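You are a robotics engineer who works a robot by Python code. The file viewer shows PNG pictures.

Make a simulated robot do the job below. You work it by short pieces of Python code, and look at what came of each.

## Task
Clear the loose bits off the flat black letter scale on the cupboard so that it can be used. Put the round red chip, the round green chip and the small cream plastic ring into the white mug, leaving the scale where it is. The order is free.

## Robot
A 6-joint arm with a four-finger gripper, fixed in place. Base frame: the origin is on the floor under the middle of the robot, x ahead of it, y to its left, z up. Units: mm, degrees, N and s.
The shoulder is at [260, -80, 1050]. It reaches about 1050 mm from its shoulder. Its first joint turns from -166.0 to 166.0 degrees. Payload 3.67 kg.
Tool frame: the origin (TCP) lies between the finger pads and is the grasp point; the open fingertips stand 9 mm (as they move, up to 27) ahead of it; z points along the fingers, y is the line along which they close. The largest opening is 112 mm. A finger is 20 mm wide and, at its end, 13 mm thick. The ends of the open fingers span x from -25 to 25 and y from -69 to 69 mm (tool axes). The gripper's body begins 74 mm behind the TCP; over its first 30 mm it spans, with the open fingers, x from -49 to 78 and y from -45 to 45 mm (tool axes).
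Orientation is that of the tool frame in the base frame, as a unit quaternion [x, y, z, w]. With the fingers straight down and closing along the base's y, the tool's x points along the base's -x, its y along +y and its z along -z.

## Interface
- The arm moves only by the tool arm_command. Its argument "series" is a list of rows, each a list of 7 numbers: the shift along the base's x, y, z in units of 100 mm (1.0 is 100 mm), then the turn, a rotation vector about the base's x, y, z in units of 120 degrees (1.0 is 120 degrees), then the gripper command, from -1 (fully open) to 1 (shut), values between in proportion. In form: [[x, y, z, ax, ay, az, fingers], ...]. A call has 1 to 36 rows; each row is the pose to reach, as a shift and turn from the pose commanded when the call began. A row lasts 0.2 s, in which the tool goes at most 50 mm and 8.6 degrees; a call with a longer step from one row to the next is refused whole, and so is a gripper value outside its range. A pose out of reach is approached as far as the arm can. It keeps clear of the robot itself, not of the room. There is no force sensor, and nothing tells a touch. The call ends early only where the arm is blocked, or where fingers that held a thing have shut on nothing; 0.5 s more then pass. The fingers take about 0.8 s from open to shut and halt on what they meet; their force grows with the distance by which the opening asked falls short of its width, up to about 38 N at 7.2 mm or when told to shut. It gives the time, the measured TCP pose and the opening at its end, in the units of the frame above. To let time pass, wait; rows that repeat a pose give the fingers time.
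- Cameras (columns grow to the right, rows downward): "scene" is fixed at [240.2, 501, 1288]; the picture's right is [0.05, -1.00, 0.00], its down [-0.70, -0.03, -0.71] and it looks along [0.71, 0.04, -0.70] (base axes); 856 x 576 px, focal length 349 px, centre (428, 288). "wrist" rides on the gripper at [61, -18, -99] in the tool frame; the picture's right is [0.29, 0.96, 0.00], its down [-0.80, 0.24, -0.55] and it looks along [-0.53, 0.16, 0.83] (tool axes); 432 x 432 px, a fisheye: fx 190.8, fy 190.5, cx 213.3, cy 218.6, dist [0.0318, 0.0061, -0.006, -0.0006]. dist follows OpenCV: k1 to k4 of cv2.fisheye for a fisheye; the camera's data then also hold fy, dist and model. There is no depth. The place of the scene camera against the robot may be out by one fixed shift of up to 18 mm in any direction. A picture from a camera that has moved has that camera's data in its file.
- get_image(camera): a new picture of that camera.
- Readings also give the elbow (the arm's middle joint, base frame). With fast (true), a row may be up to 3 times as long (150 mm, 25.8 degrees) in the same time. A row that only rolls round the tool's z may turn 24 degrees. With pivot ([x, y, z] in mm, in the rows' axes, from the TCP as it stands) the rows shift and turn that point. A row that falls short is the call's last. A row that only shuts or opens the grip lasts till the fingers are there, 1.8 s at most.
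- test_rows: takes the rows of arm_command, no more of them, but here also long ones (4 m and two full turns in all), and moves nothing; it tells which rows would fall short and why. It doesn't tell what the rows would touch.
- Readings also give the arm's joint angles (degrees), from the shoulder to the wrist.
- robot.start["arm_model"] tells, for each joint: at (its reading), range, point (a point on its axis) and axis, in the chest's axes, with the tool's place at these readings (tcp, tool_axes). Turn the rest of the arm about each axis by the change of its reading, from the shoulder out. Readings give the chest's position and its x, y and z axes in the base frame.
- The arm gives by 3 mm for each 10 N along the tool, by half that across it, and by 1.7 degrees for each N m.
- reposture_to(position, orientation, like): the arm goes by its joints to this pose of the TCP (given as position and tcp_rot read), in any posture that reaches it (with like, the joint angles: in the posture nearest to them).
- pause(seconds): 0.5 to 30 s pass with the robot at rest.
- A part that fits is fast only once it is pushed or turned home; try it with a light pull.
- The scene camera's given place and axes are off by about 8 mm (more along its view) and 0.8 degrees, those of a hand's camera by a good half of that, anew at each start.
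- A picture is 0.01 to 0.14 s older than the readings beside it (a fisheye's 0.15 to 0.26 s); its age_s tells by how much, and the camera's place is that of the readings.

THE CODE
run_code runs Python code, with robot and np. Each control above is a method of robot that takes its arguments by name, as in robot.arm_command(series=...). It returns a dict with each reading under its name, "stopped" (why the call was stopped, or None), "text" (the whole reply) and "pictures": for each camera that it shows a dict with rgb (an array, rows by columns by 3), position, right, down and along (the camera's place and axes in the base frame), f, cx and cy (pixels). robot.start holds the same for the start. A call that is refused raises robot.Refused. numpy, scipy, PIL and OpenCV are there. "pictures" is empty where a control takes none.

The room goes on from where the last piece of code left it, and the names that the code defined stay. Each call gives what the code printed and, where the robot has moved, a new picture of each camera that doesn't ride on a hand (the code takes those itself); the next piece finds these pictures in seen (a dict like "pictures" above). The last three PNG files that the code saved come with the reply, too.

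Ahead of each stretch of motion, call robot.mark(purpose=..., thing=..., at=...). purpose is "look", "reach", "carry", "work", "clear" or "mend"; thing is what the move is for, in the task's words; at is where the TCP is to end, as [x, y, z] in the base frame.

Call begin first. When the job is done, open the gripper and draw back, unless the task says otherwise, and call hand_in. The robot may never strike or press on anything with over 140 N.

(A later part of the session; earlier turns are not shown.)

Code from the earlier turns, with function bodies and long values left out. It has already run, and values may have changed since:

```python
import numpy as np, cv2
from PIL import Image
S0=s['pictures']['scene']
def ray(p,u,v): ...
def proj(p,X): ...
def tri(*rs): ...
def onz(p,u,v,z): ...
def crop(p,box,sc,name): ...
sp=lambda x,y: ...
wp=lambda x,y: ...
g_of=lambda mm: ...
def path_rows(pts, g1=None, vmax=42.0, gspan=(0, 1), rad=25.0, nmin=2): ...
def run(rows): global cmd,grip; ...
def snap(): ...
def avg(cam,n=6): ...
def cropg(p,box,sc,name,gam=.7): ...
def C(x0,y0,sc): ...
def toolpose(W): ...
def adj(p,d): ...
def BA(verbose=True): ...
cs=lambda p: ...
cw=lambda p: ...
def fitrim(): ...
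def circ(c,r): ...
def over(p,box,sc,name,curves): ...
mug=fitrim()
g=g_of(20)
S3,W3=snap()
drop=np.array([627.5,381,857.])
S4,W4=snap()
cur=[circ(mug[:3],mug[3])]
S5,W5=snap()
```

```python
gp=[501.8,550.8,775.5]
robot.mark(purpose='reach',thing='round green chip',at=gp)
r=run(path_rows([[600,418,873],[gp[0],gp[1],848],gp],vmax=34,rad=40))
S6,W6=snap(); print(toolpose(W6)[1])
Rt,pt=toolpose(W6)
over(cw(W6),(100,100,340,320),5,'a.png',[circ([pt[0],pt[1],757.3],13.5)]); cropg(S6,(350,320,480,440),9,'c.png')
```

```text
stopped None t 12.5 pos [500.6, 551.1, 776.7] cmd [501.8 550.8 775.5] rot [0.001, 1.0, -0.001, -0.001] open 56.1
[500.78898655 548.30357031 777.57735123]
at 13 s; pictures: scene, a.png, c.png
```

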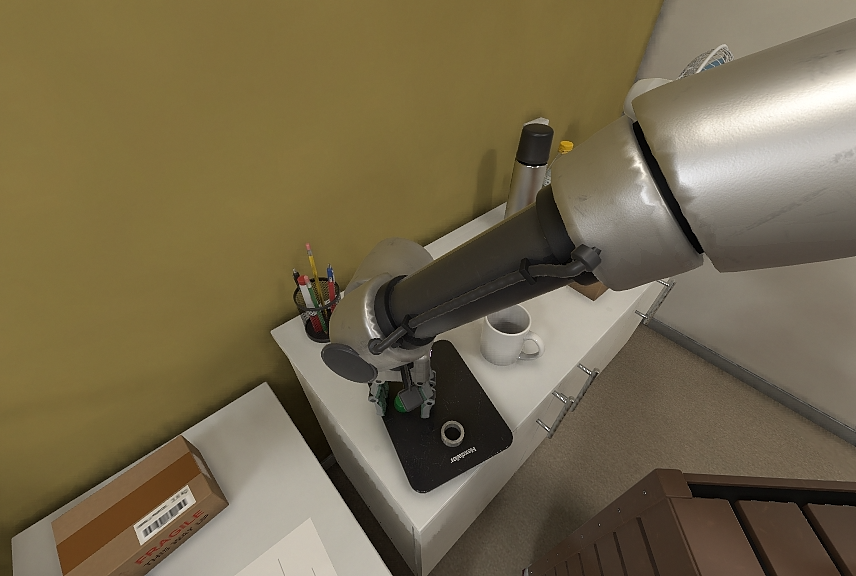

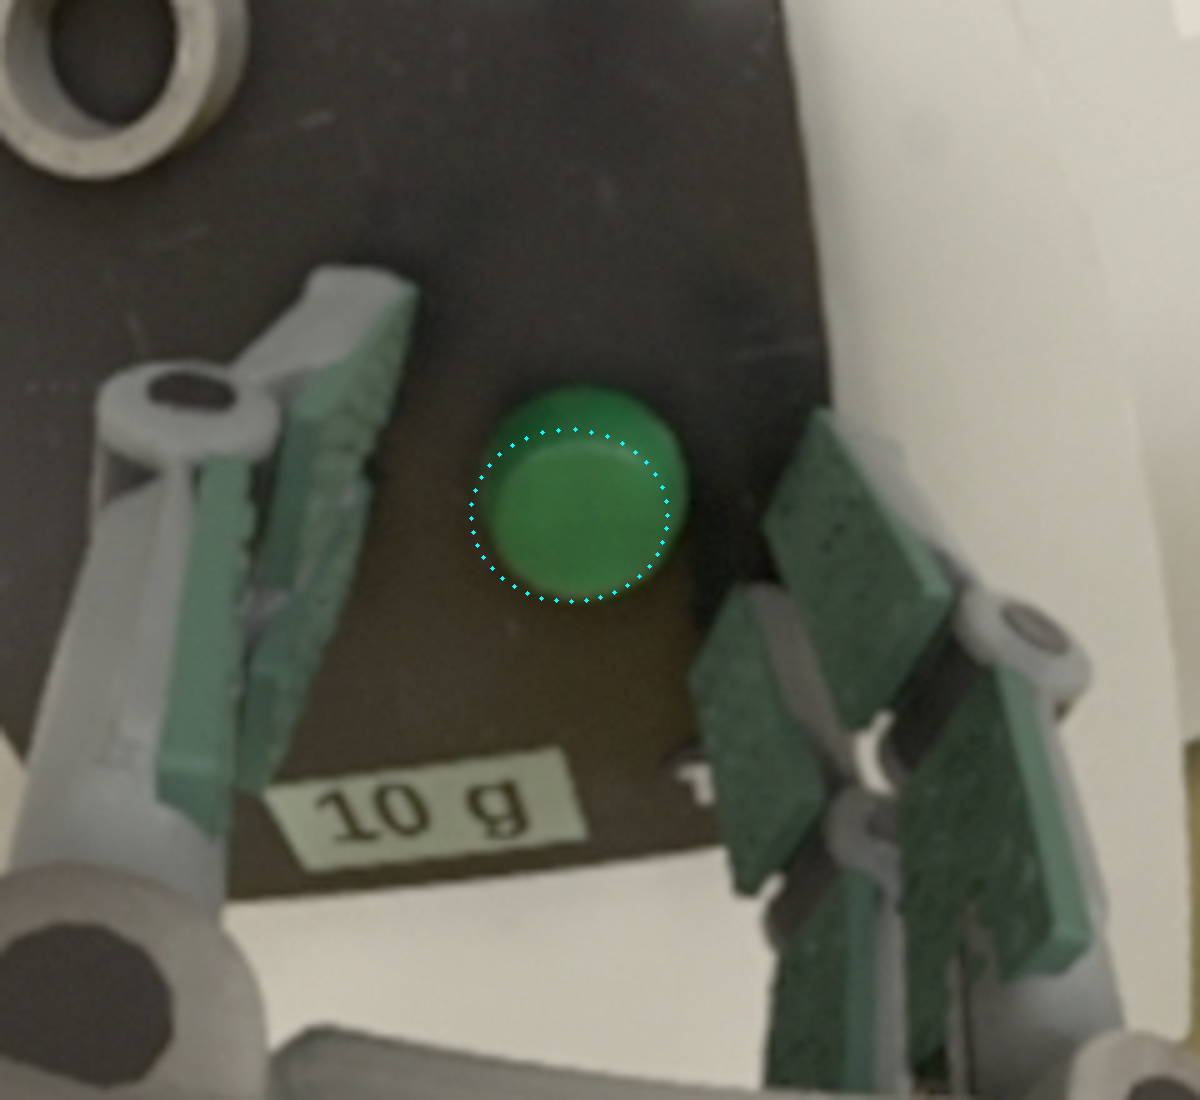

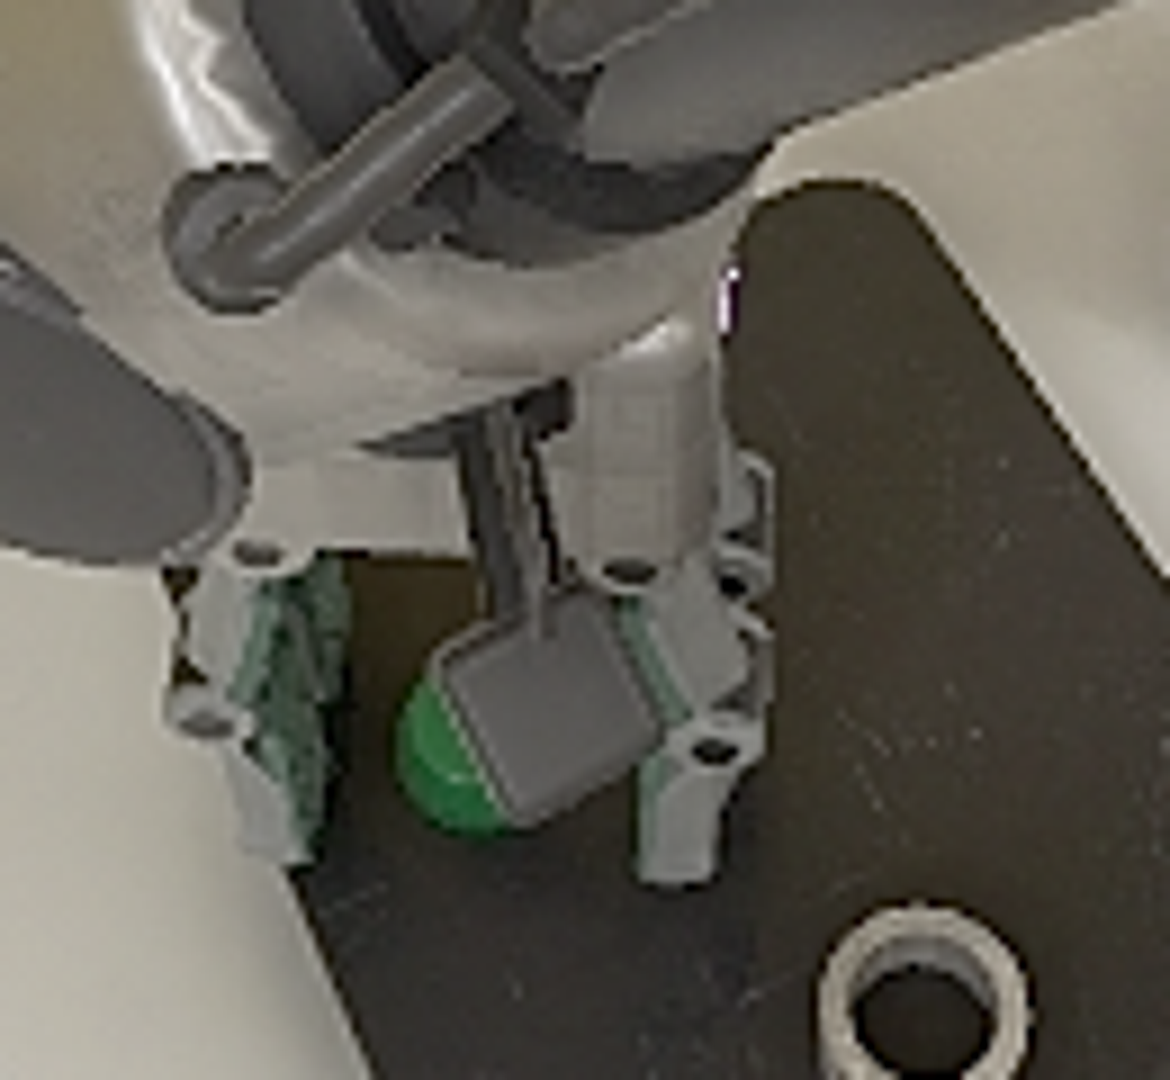

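```python
r=run([[0,0,0,0,0,0,g_of(20)]])
if 24<r['opening']<32:
    robot.mark(purpose='carry',thing='round green chip',at=drop.tolist())
    r=run(path_rows([[503,549,862],[627.5,381,882],drop],vmax=34,rad=45))
S7,W7=snap()
cropg(W7,(60,60,380,340),4,'a.png'); cropg(S7,(385,260,565,420),7,'c.png')
```

```text
stopped None t 14.0 pos [501.5, 549.0, 775.4] cmd [501.8 550.8 775.5] rot [0.001, 1.0, -0.002, -0.001] open 26.6
stopped None t 17.4 pos [624.6, 380.8, 858.3] cmd [627.5 381.  857. ] rot [0.001, 1.0, -0.002, -0.001] open 26.6
at 17 s; pictures: scene, a.png, c.png
```

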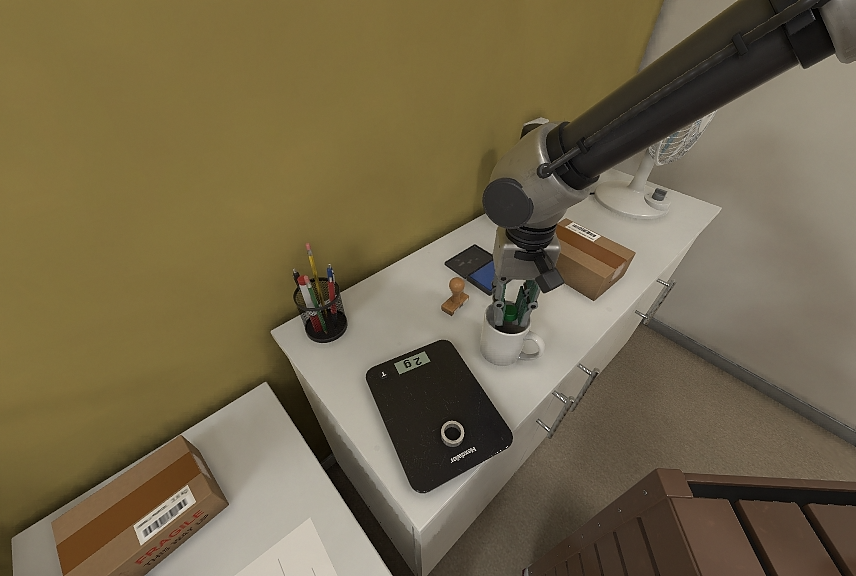

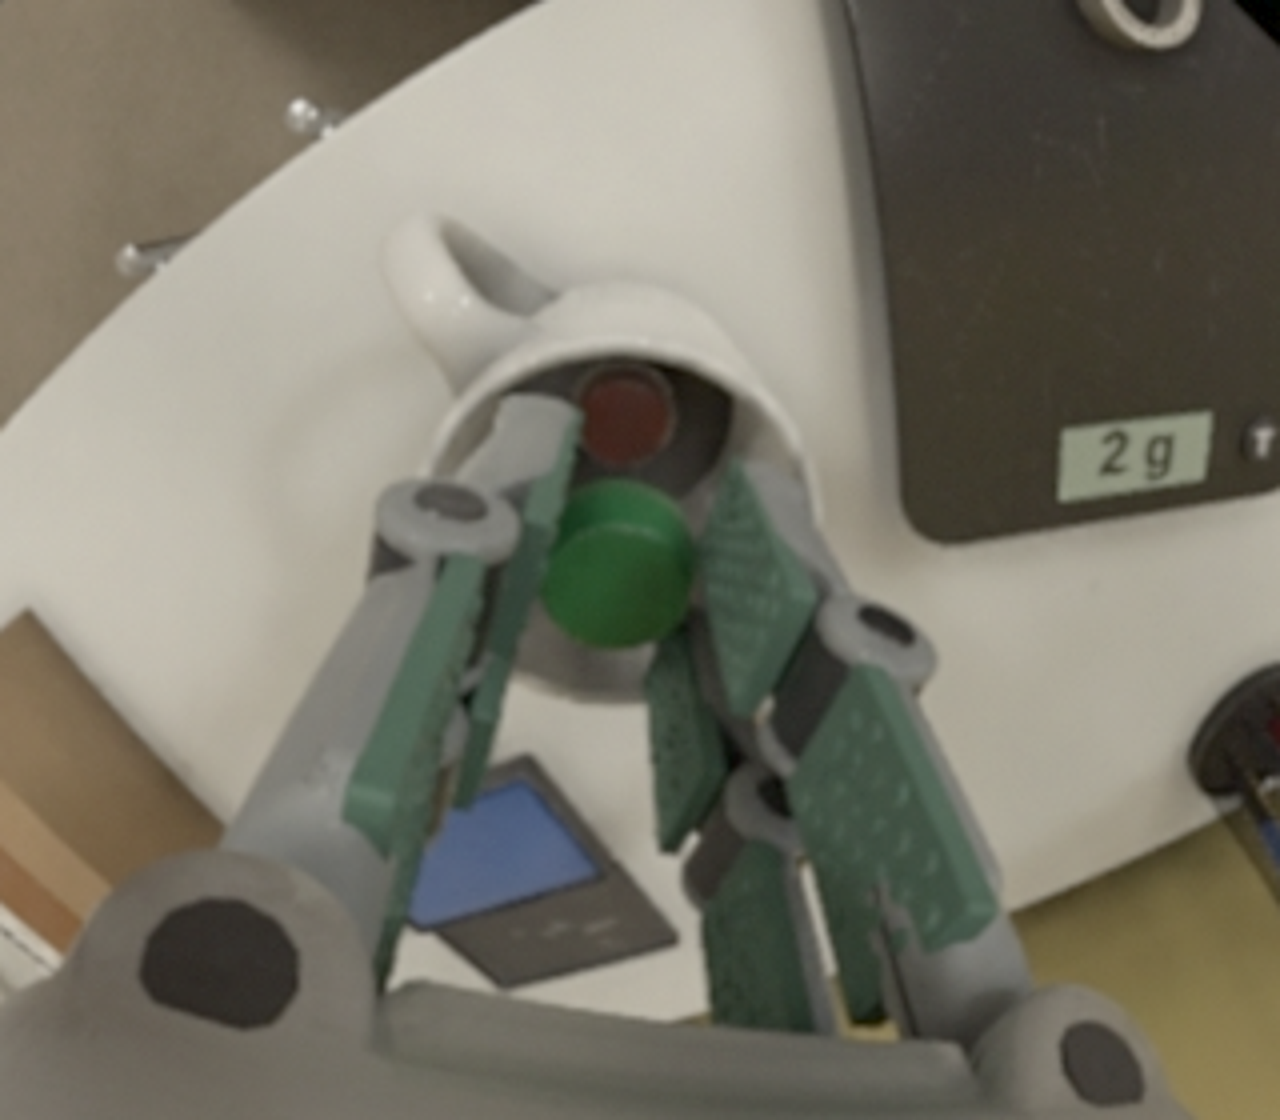

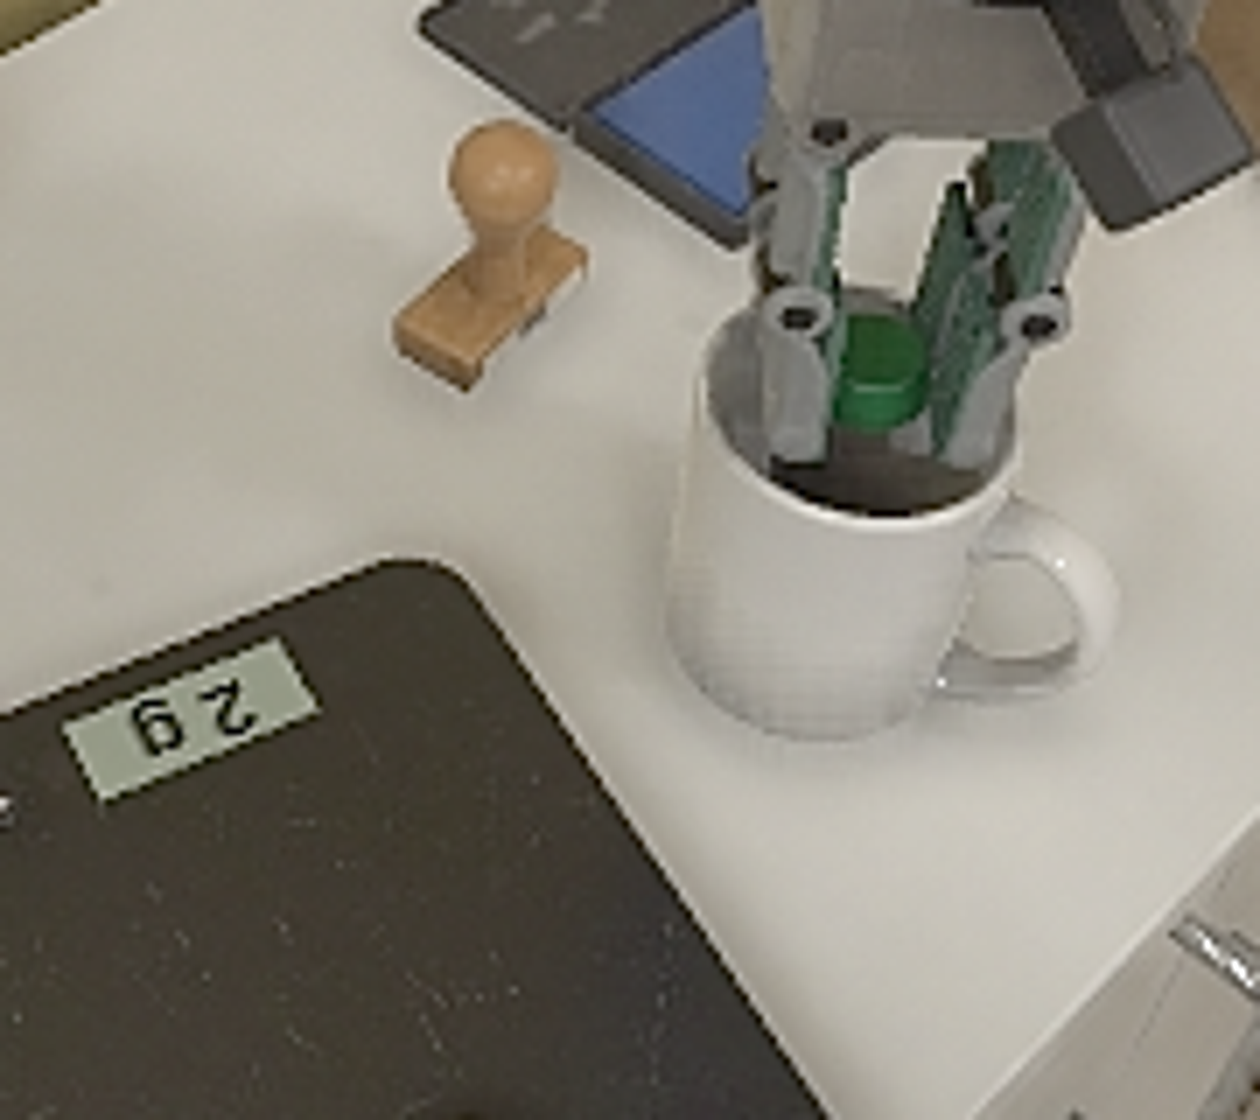

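```python
robot.mark(purpose='clear',thing='round green chip',at=drop.tolist())
r=run([[0,0,0,0,0,0,g_of(58)]])
W8=robot.get_image(camera='wrist')['pictures']['wrist']
rp=[454.1,472.6,775.0]
robot.mark(purpose='reach',thing='small cream plastic ring',at=rp)
r=run(path_rows([[590,401,873],[rp[0],rp[1],848],rp],vmax=34,rad=40))
S9,W9=snap(); Rt,pt=toolpose(W9); print(pt)
cropg(W8,(120,100,300,260),6,'b.png')
over(cw(W9),(100,100,340,320),5,'a.png',[circ([pt[0],pt[1],756.7],17.3)]); cropg(S9,(380,350,530,500),7,'c.png')
```

```text
stopped None t 18.1 pos [624.9, 380.6, 858.6] cmd [627.5 381.  857. ] rot [0.002, 1.0, -0.003, -0.002] open 58.2
stopped None t 21.0 pos [453.7, 473.6, 776.8] cmd [454.1 472.6 775. ] rot [0.0, 1.0, -0.002, 0.0] open 58.2
[453.22345331 472.55123523 776.95439079]
at 21 s; pictures: scene, b.png, a.png, c.png
```

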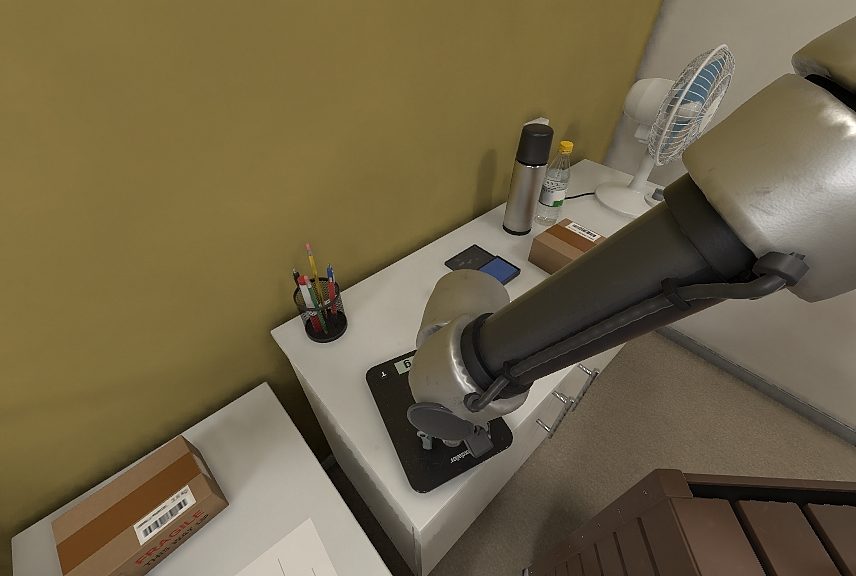

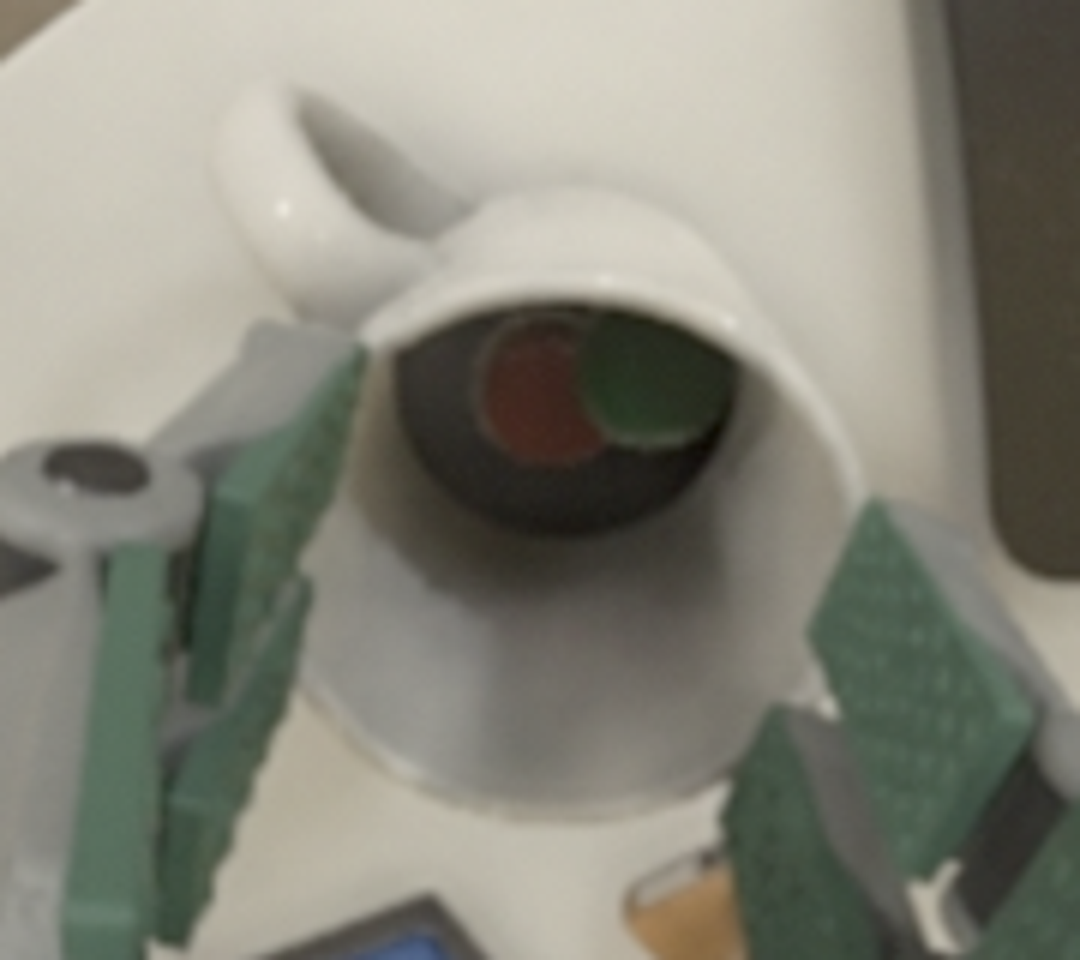

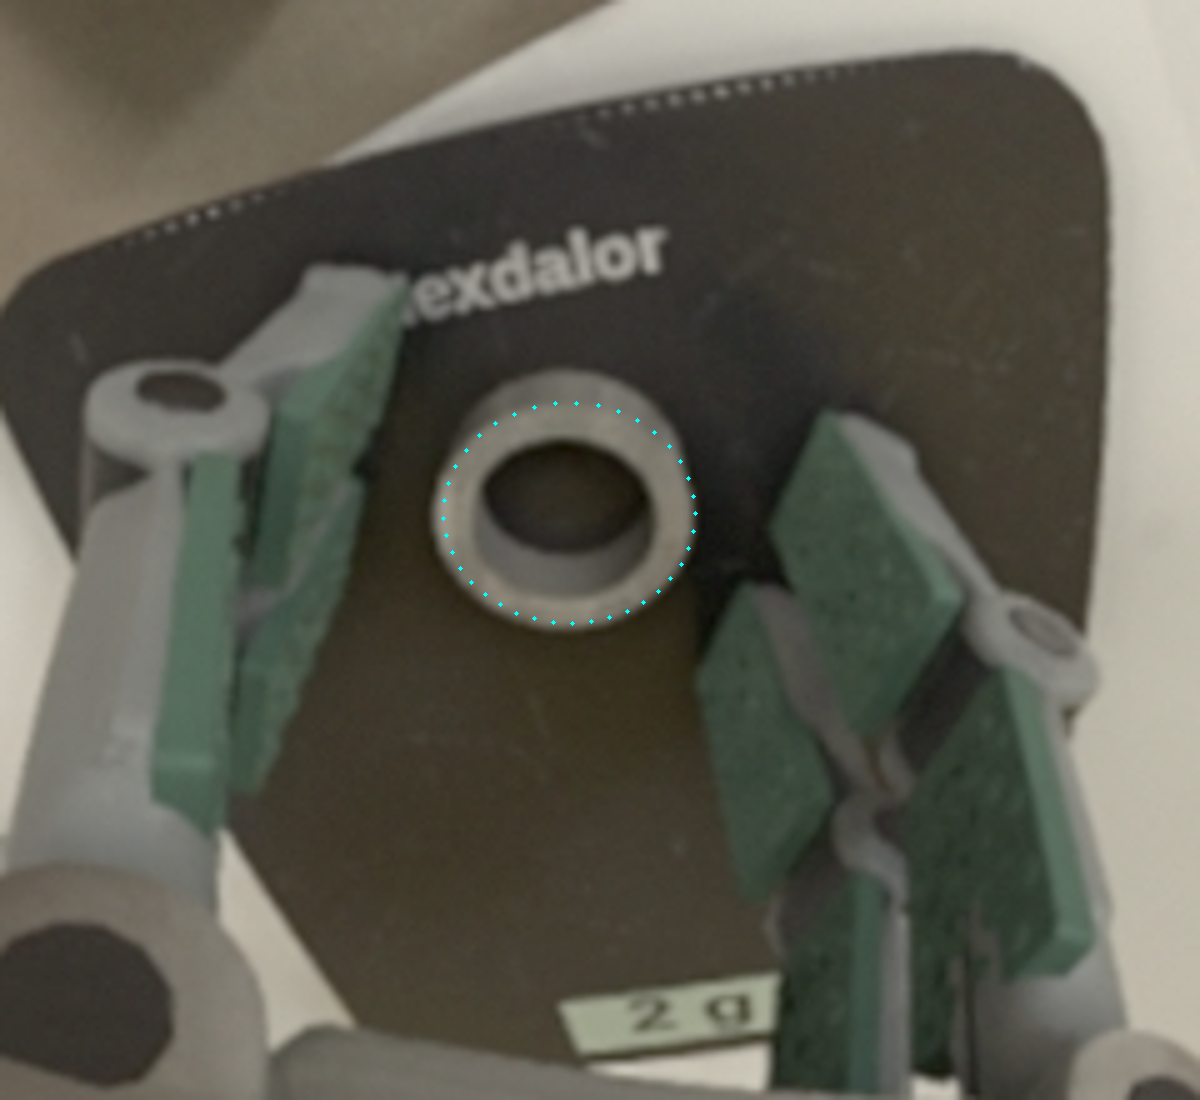

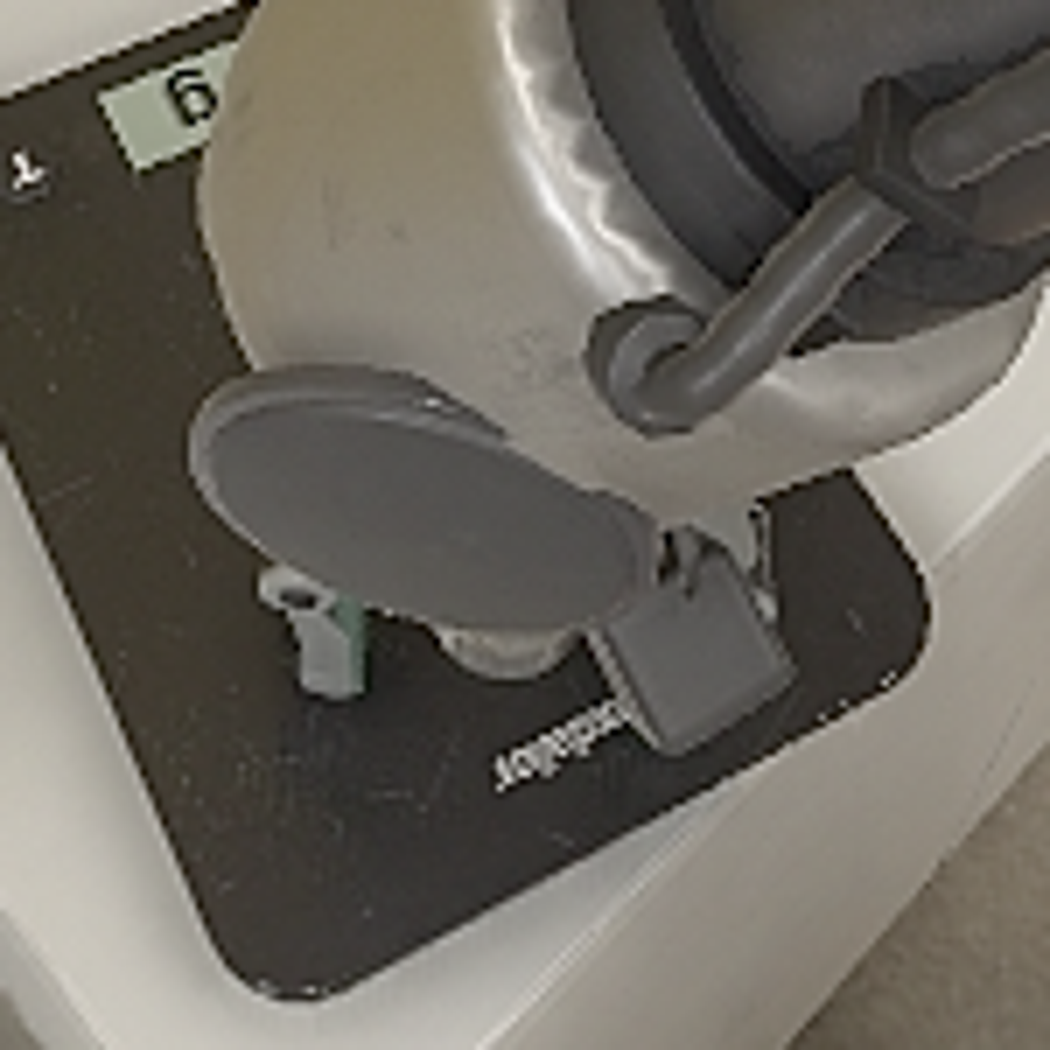

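```python
r=run([[0,0,0,0,0,0,g_of(28.5)]])
if 30<r['opening']<38:
    robot.mark(purpose='carry',thing='small cream plastic ring',at=drop.tolist())
    r=run(path_rows([[456,472,864],[627.5,381,882],drop],vmax=34,rad=45))
S10,W10=snap()
cropg(W10,(60,60,380,340),4,'a.png'); cropg(S10,(385,260,565,420),7,'c.png')
```

```text
stopped None t 21.9 pos [453.6, 473.3, 777.2] cmd [454.1 472.6 775. ] rot [0.0, 1.0, -0.002, -0.001] open 33.3
stopped None t 24.6 pos [626.4, 381.5, 857.5] cmd [627.5 381.  857. ] rot [0.001, 1.0, -0.003, -0.002] open 33.3
at 25 s; pictures: scene, a.png, c.png
```

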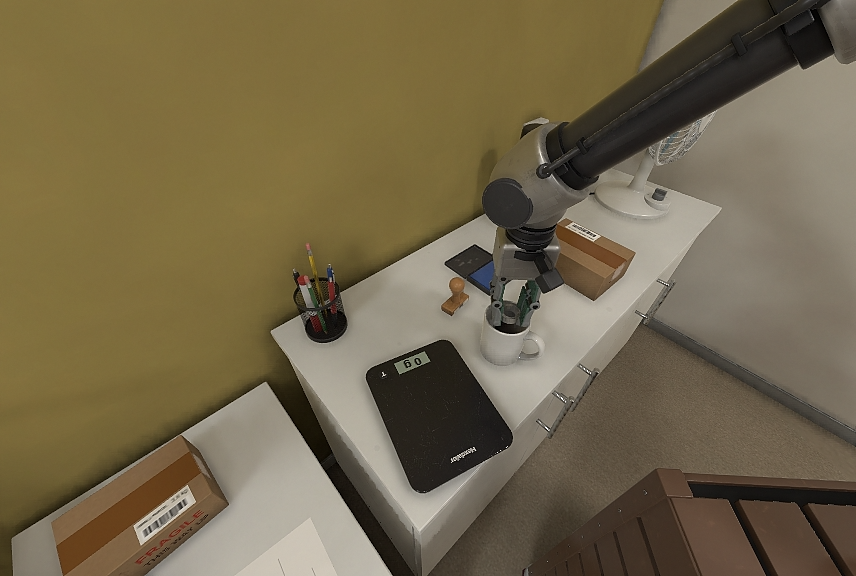

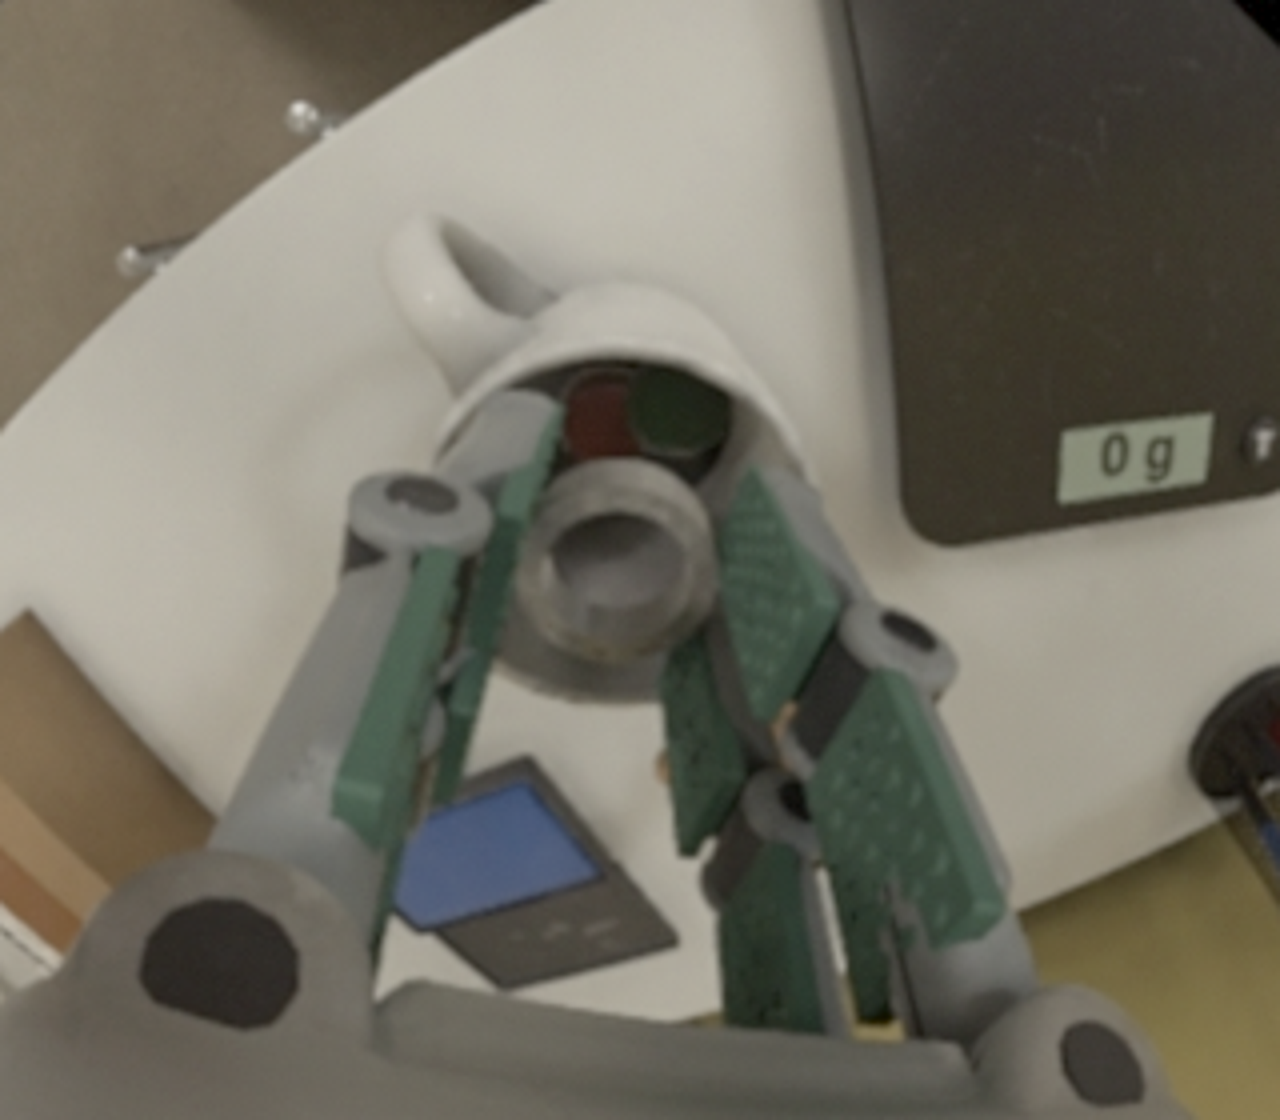

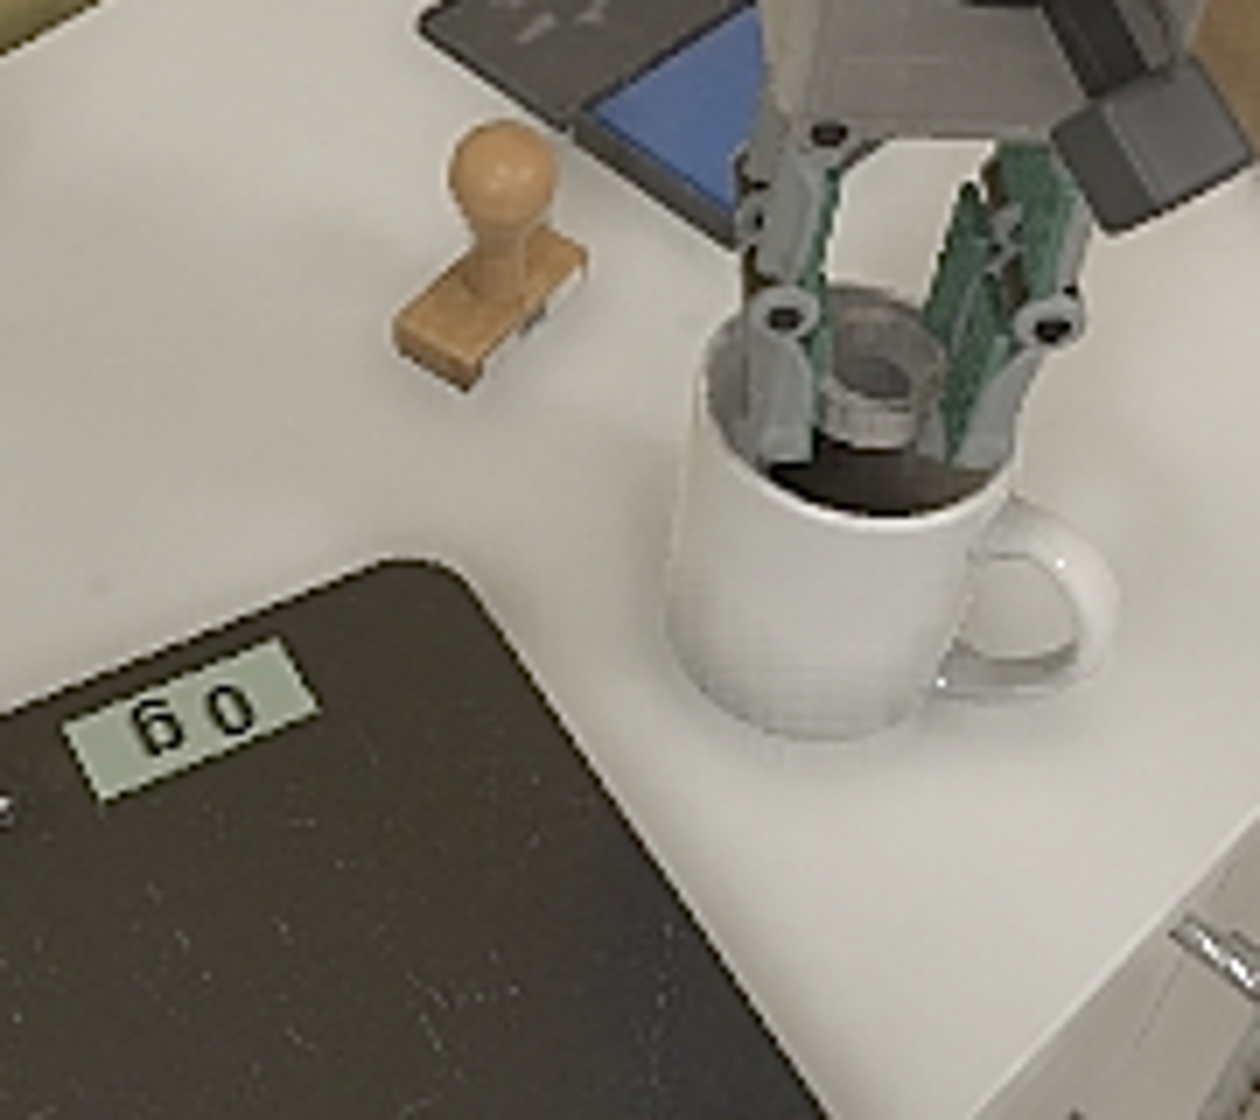

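```python
end=[627.5,381,990]
robot.mark(purpose='clear',thing='small cream plastic ring',at=end)
r=run([[0,0,0,0,0,0,g_of(58)]])
W11=robot.get_image(camera='wrist')['pictures']['wrist']
r=run(path_rows([end],g1=-1.,gspan=(0,.7),vmax=36))
S12,W12=snap()
cropg(W11,(120,100,300,260),6,'a.png'); cropg(W12,(160,90,280,200),9,'b.png')
Image.fromarray(np.hstack([S0['rgb'][230:510,270:570],S12['rgb'][230:510,270:570]])).resize((1500,700),Image.BICUBIC).save('c.png')
```

```text
stopped None t 25.3 pos [626.3, 381.3, 857.7] cmd [627.5 381.  857. ] rot [0.001, 1.0, 0.002, -0.001] open 57.9
stopped None t 27.1 pos [627.5, 382.5, 990.6] cmd [627.5 381.  990. ] rot [0.001, 1.0, 0.0, -0.002] open 112.1
at 27 s; pictures: scene, a.png, b.png, c.png
```

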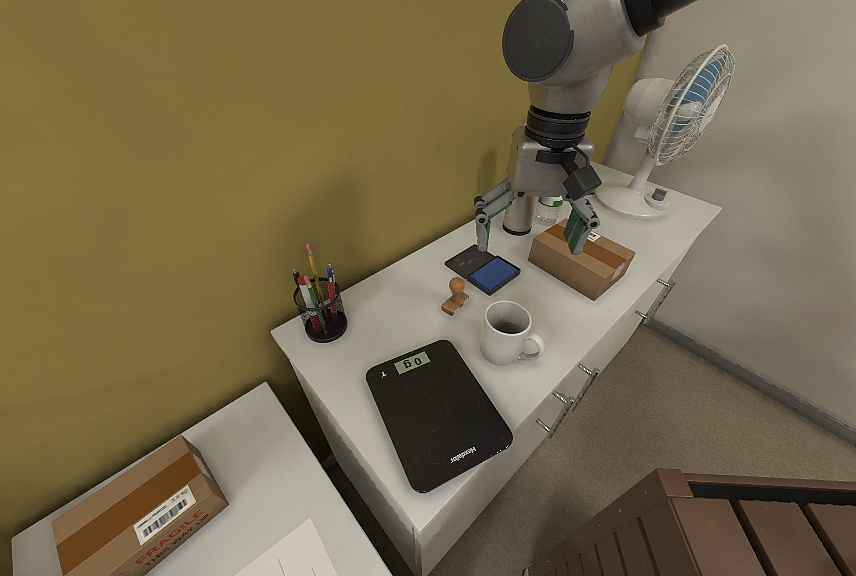

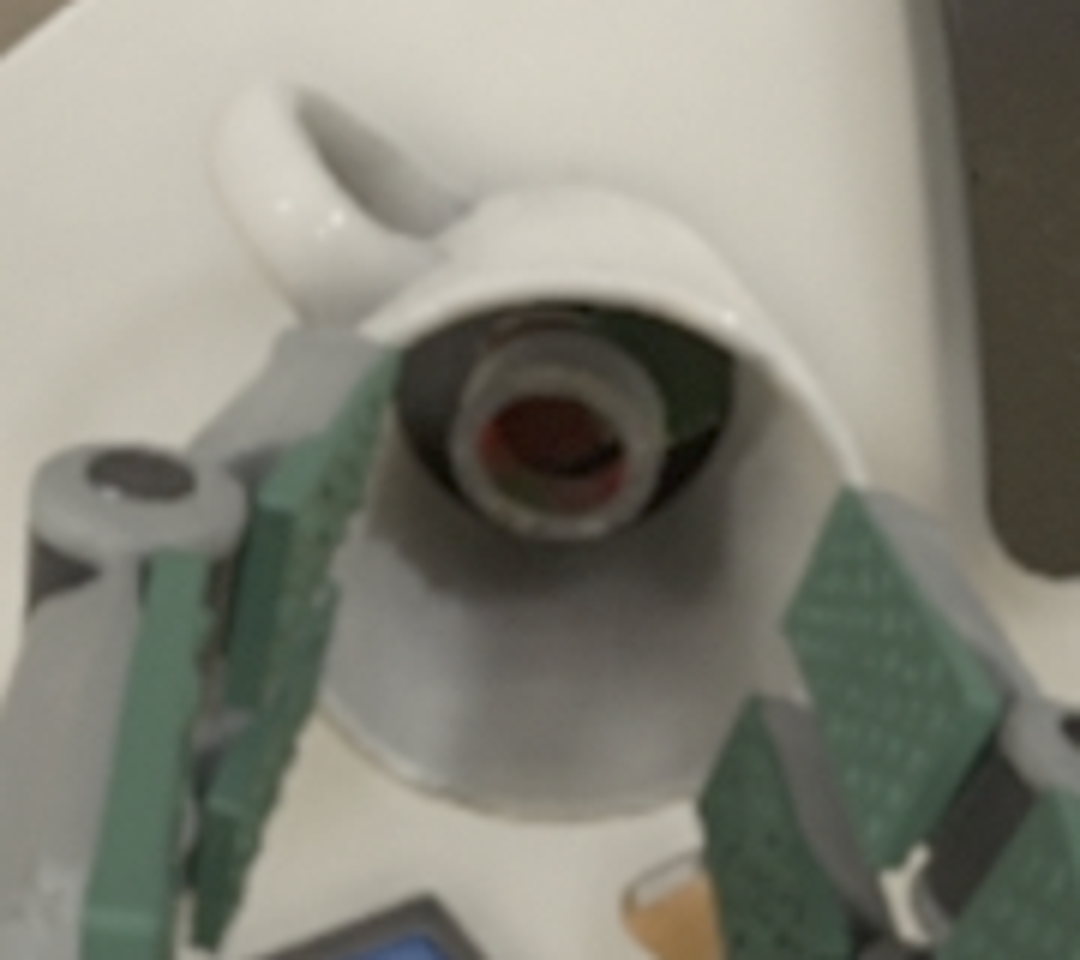

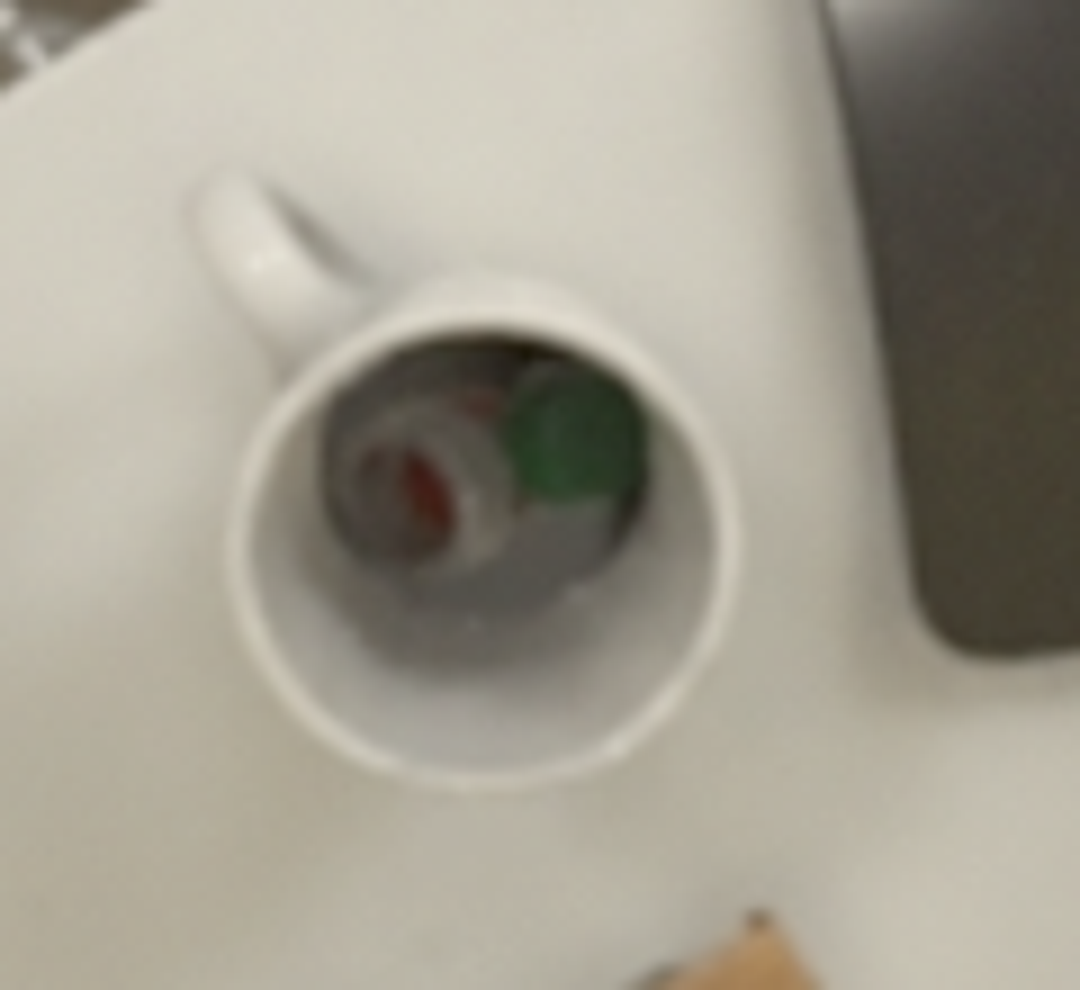

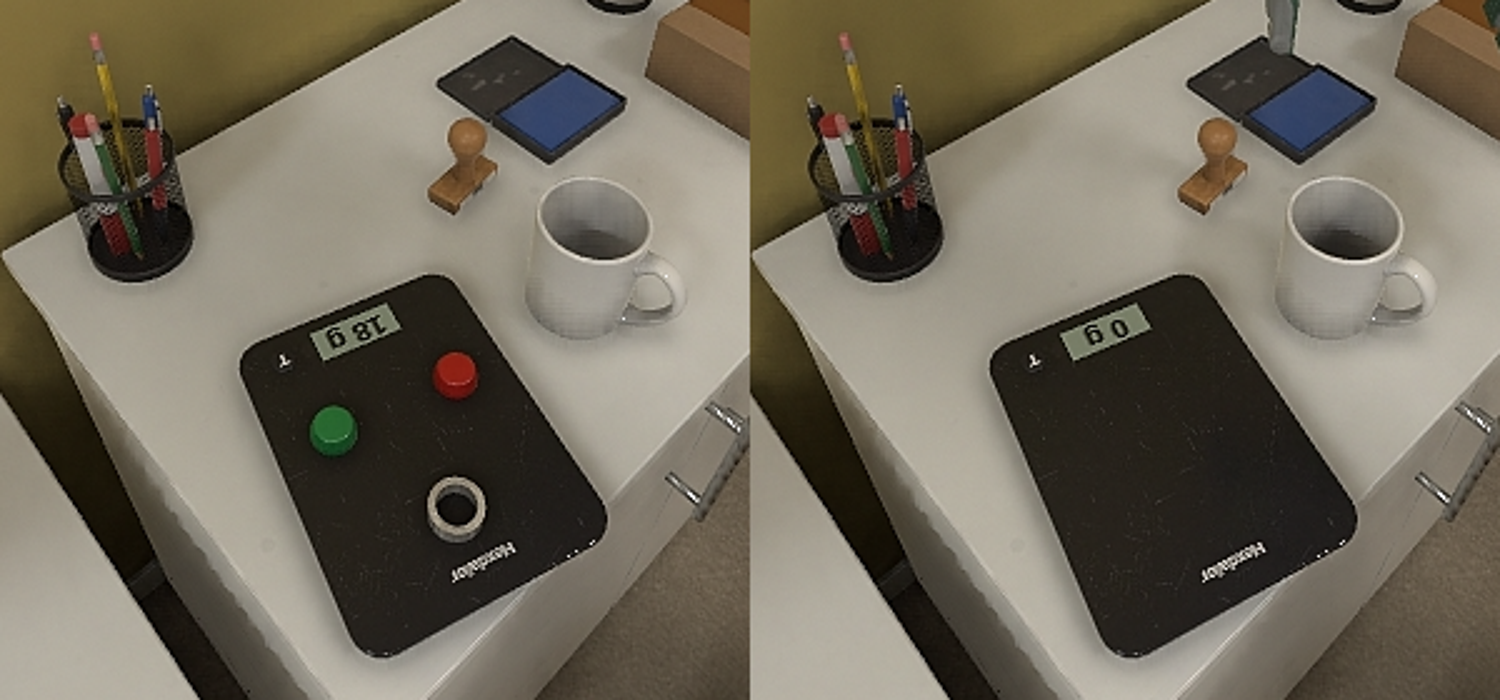

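Request:
hand_in()

```text
Handed in.
```

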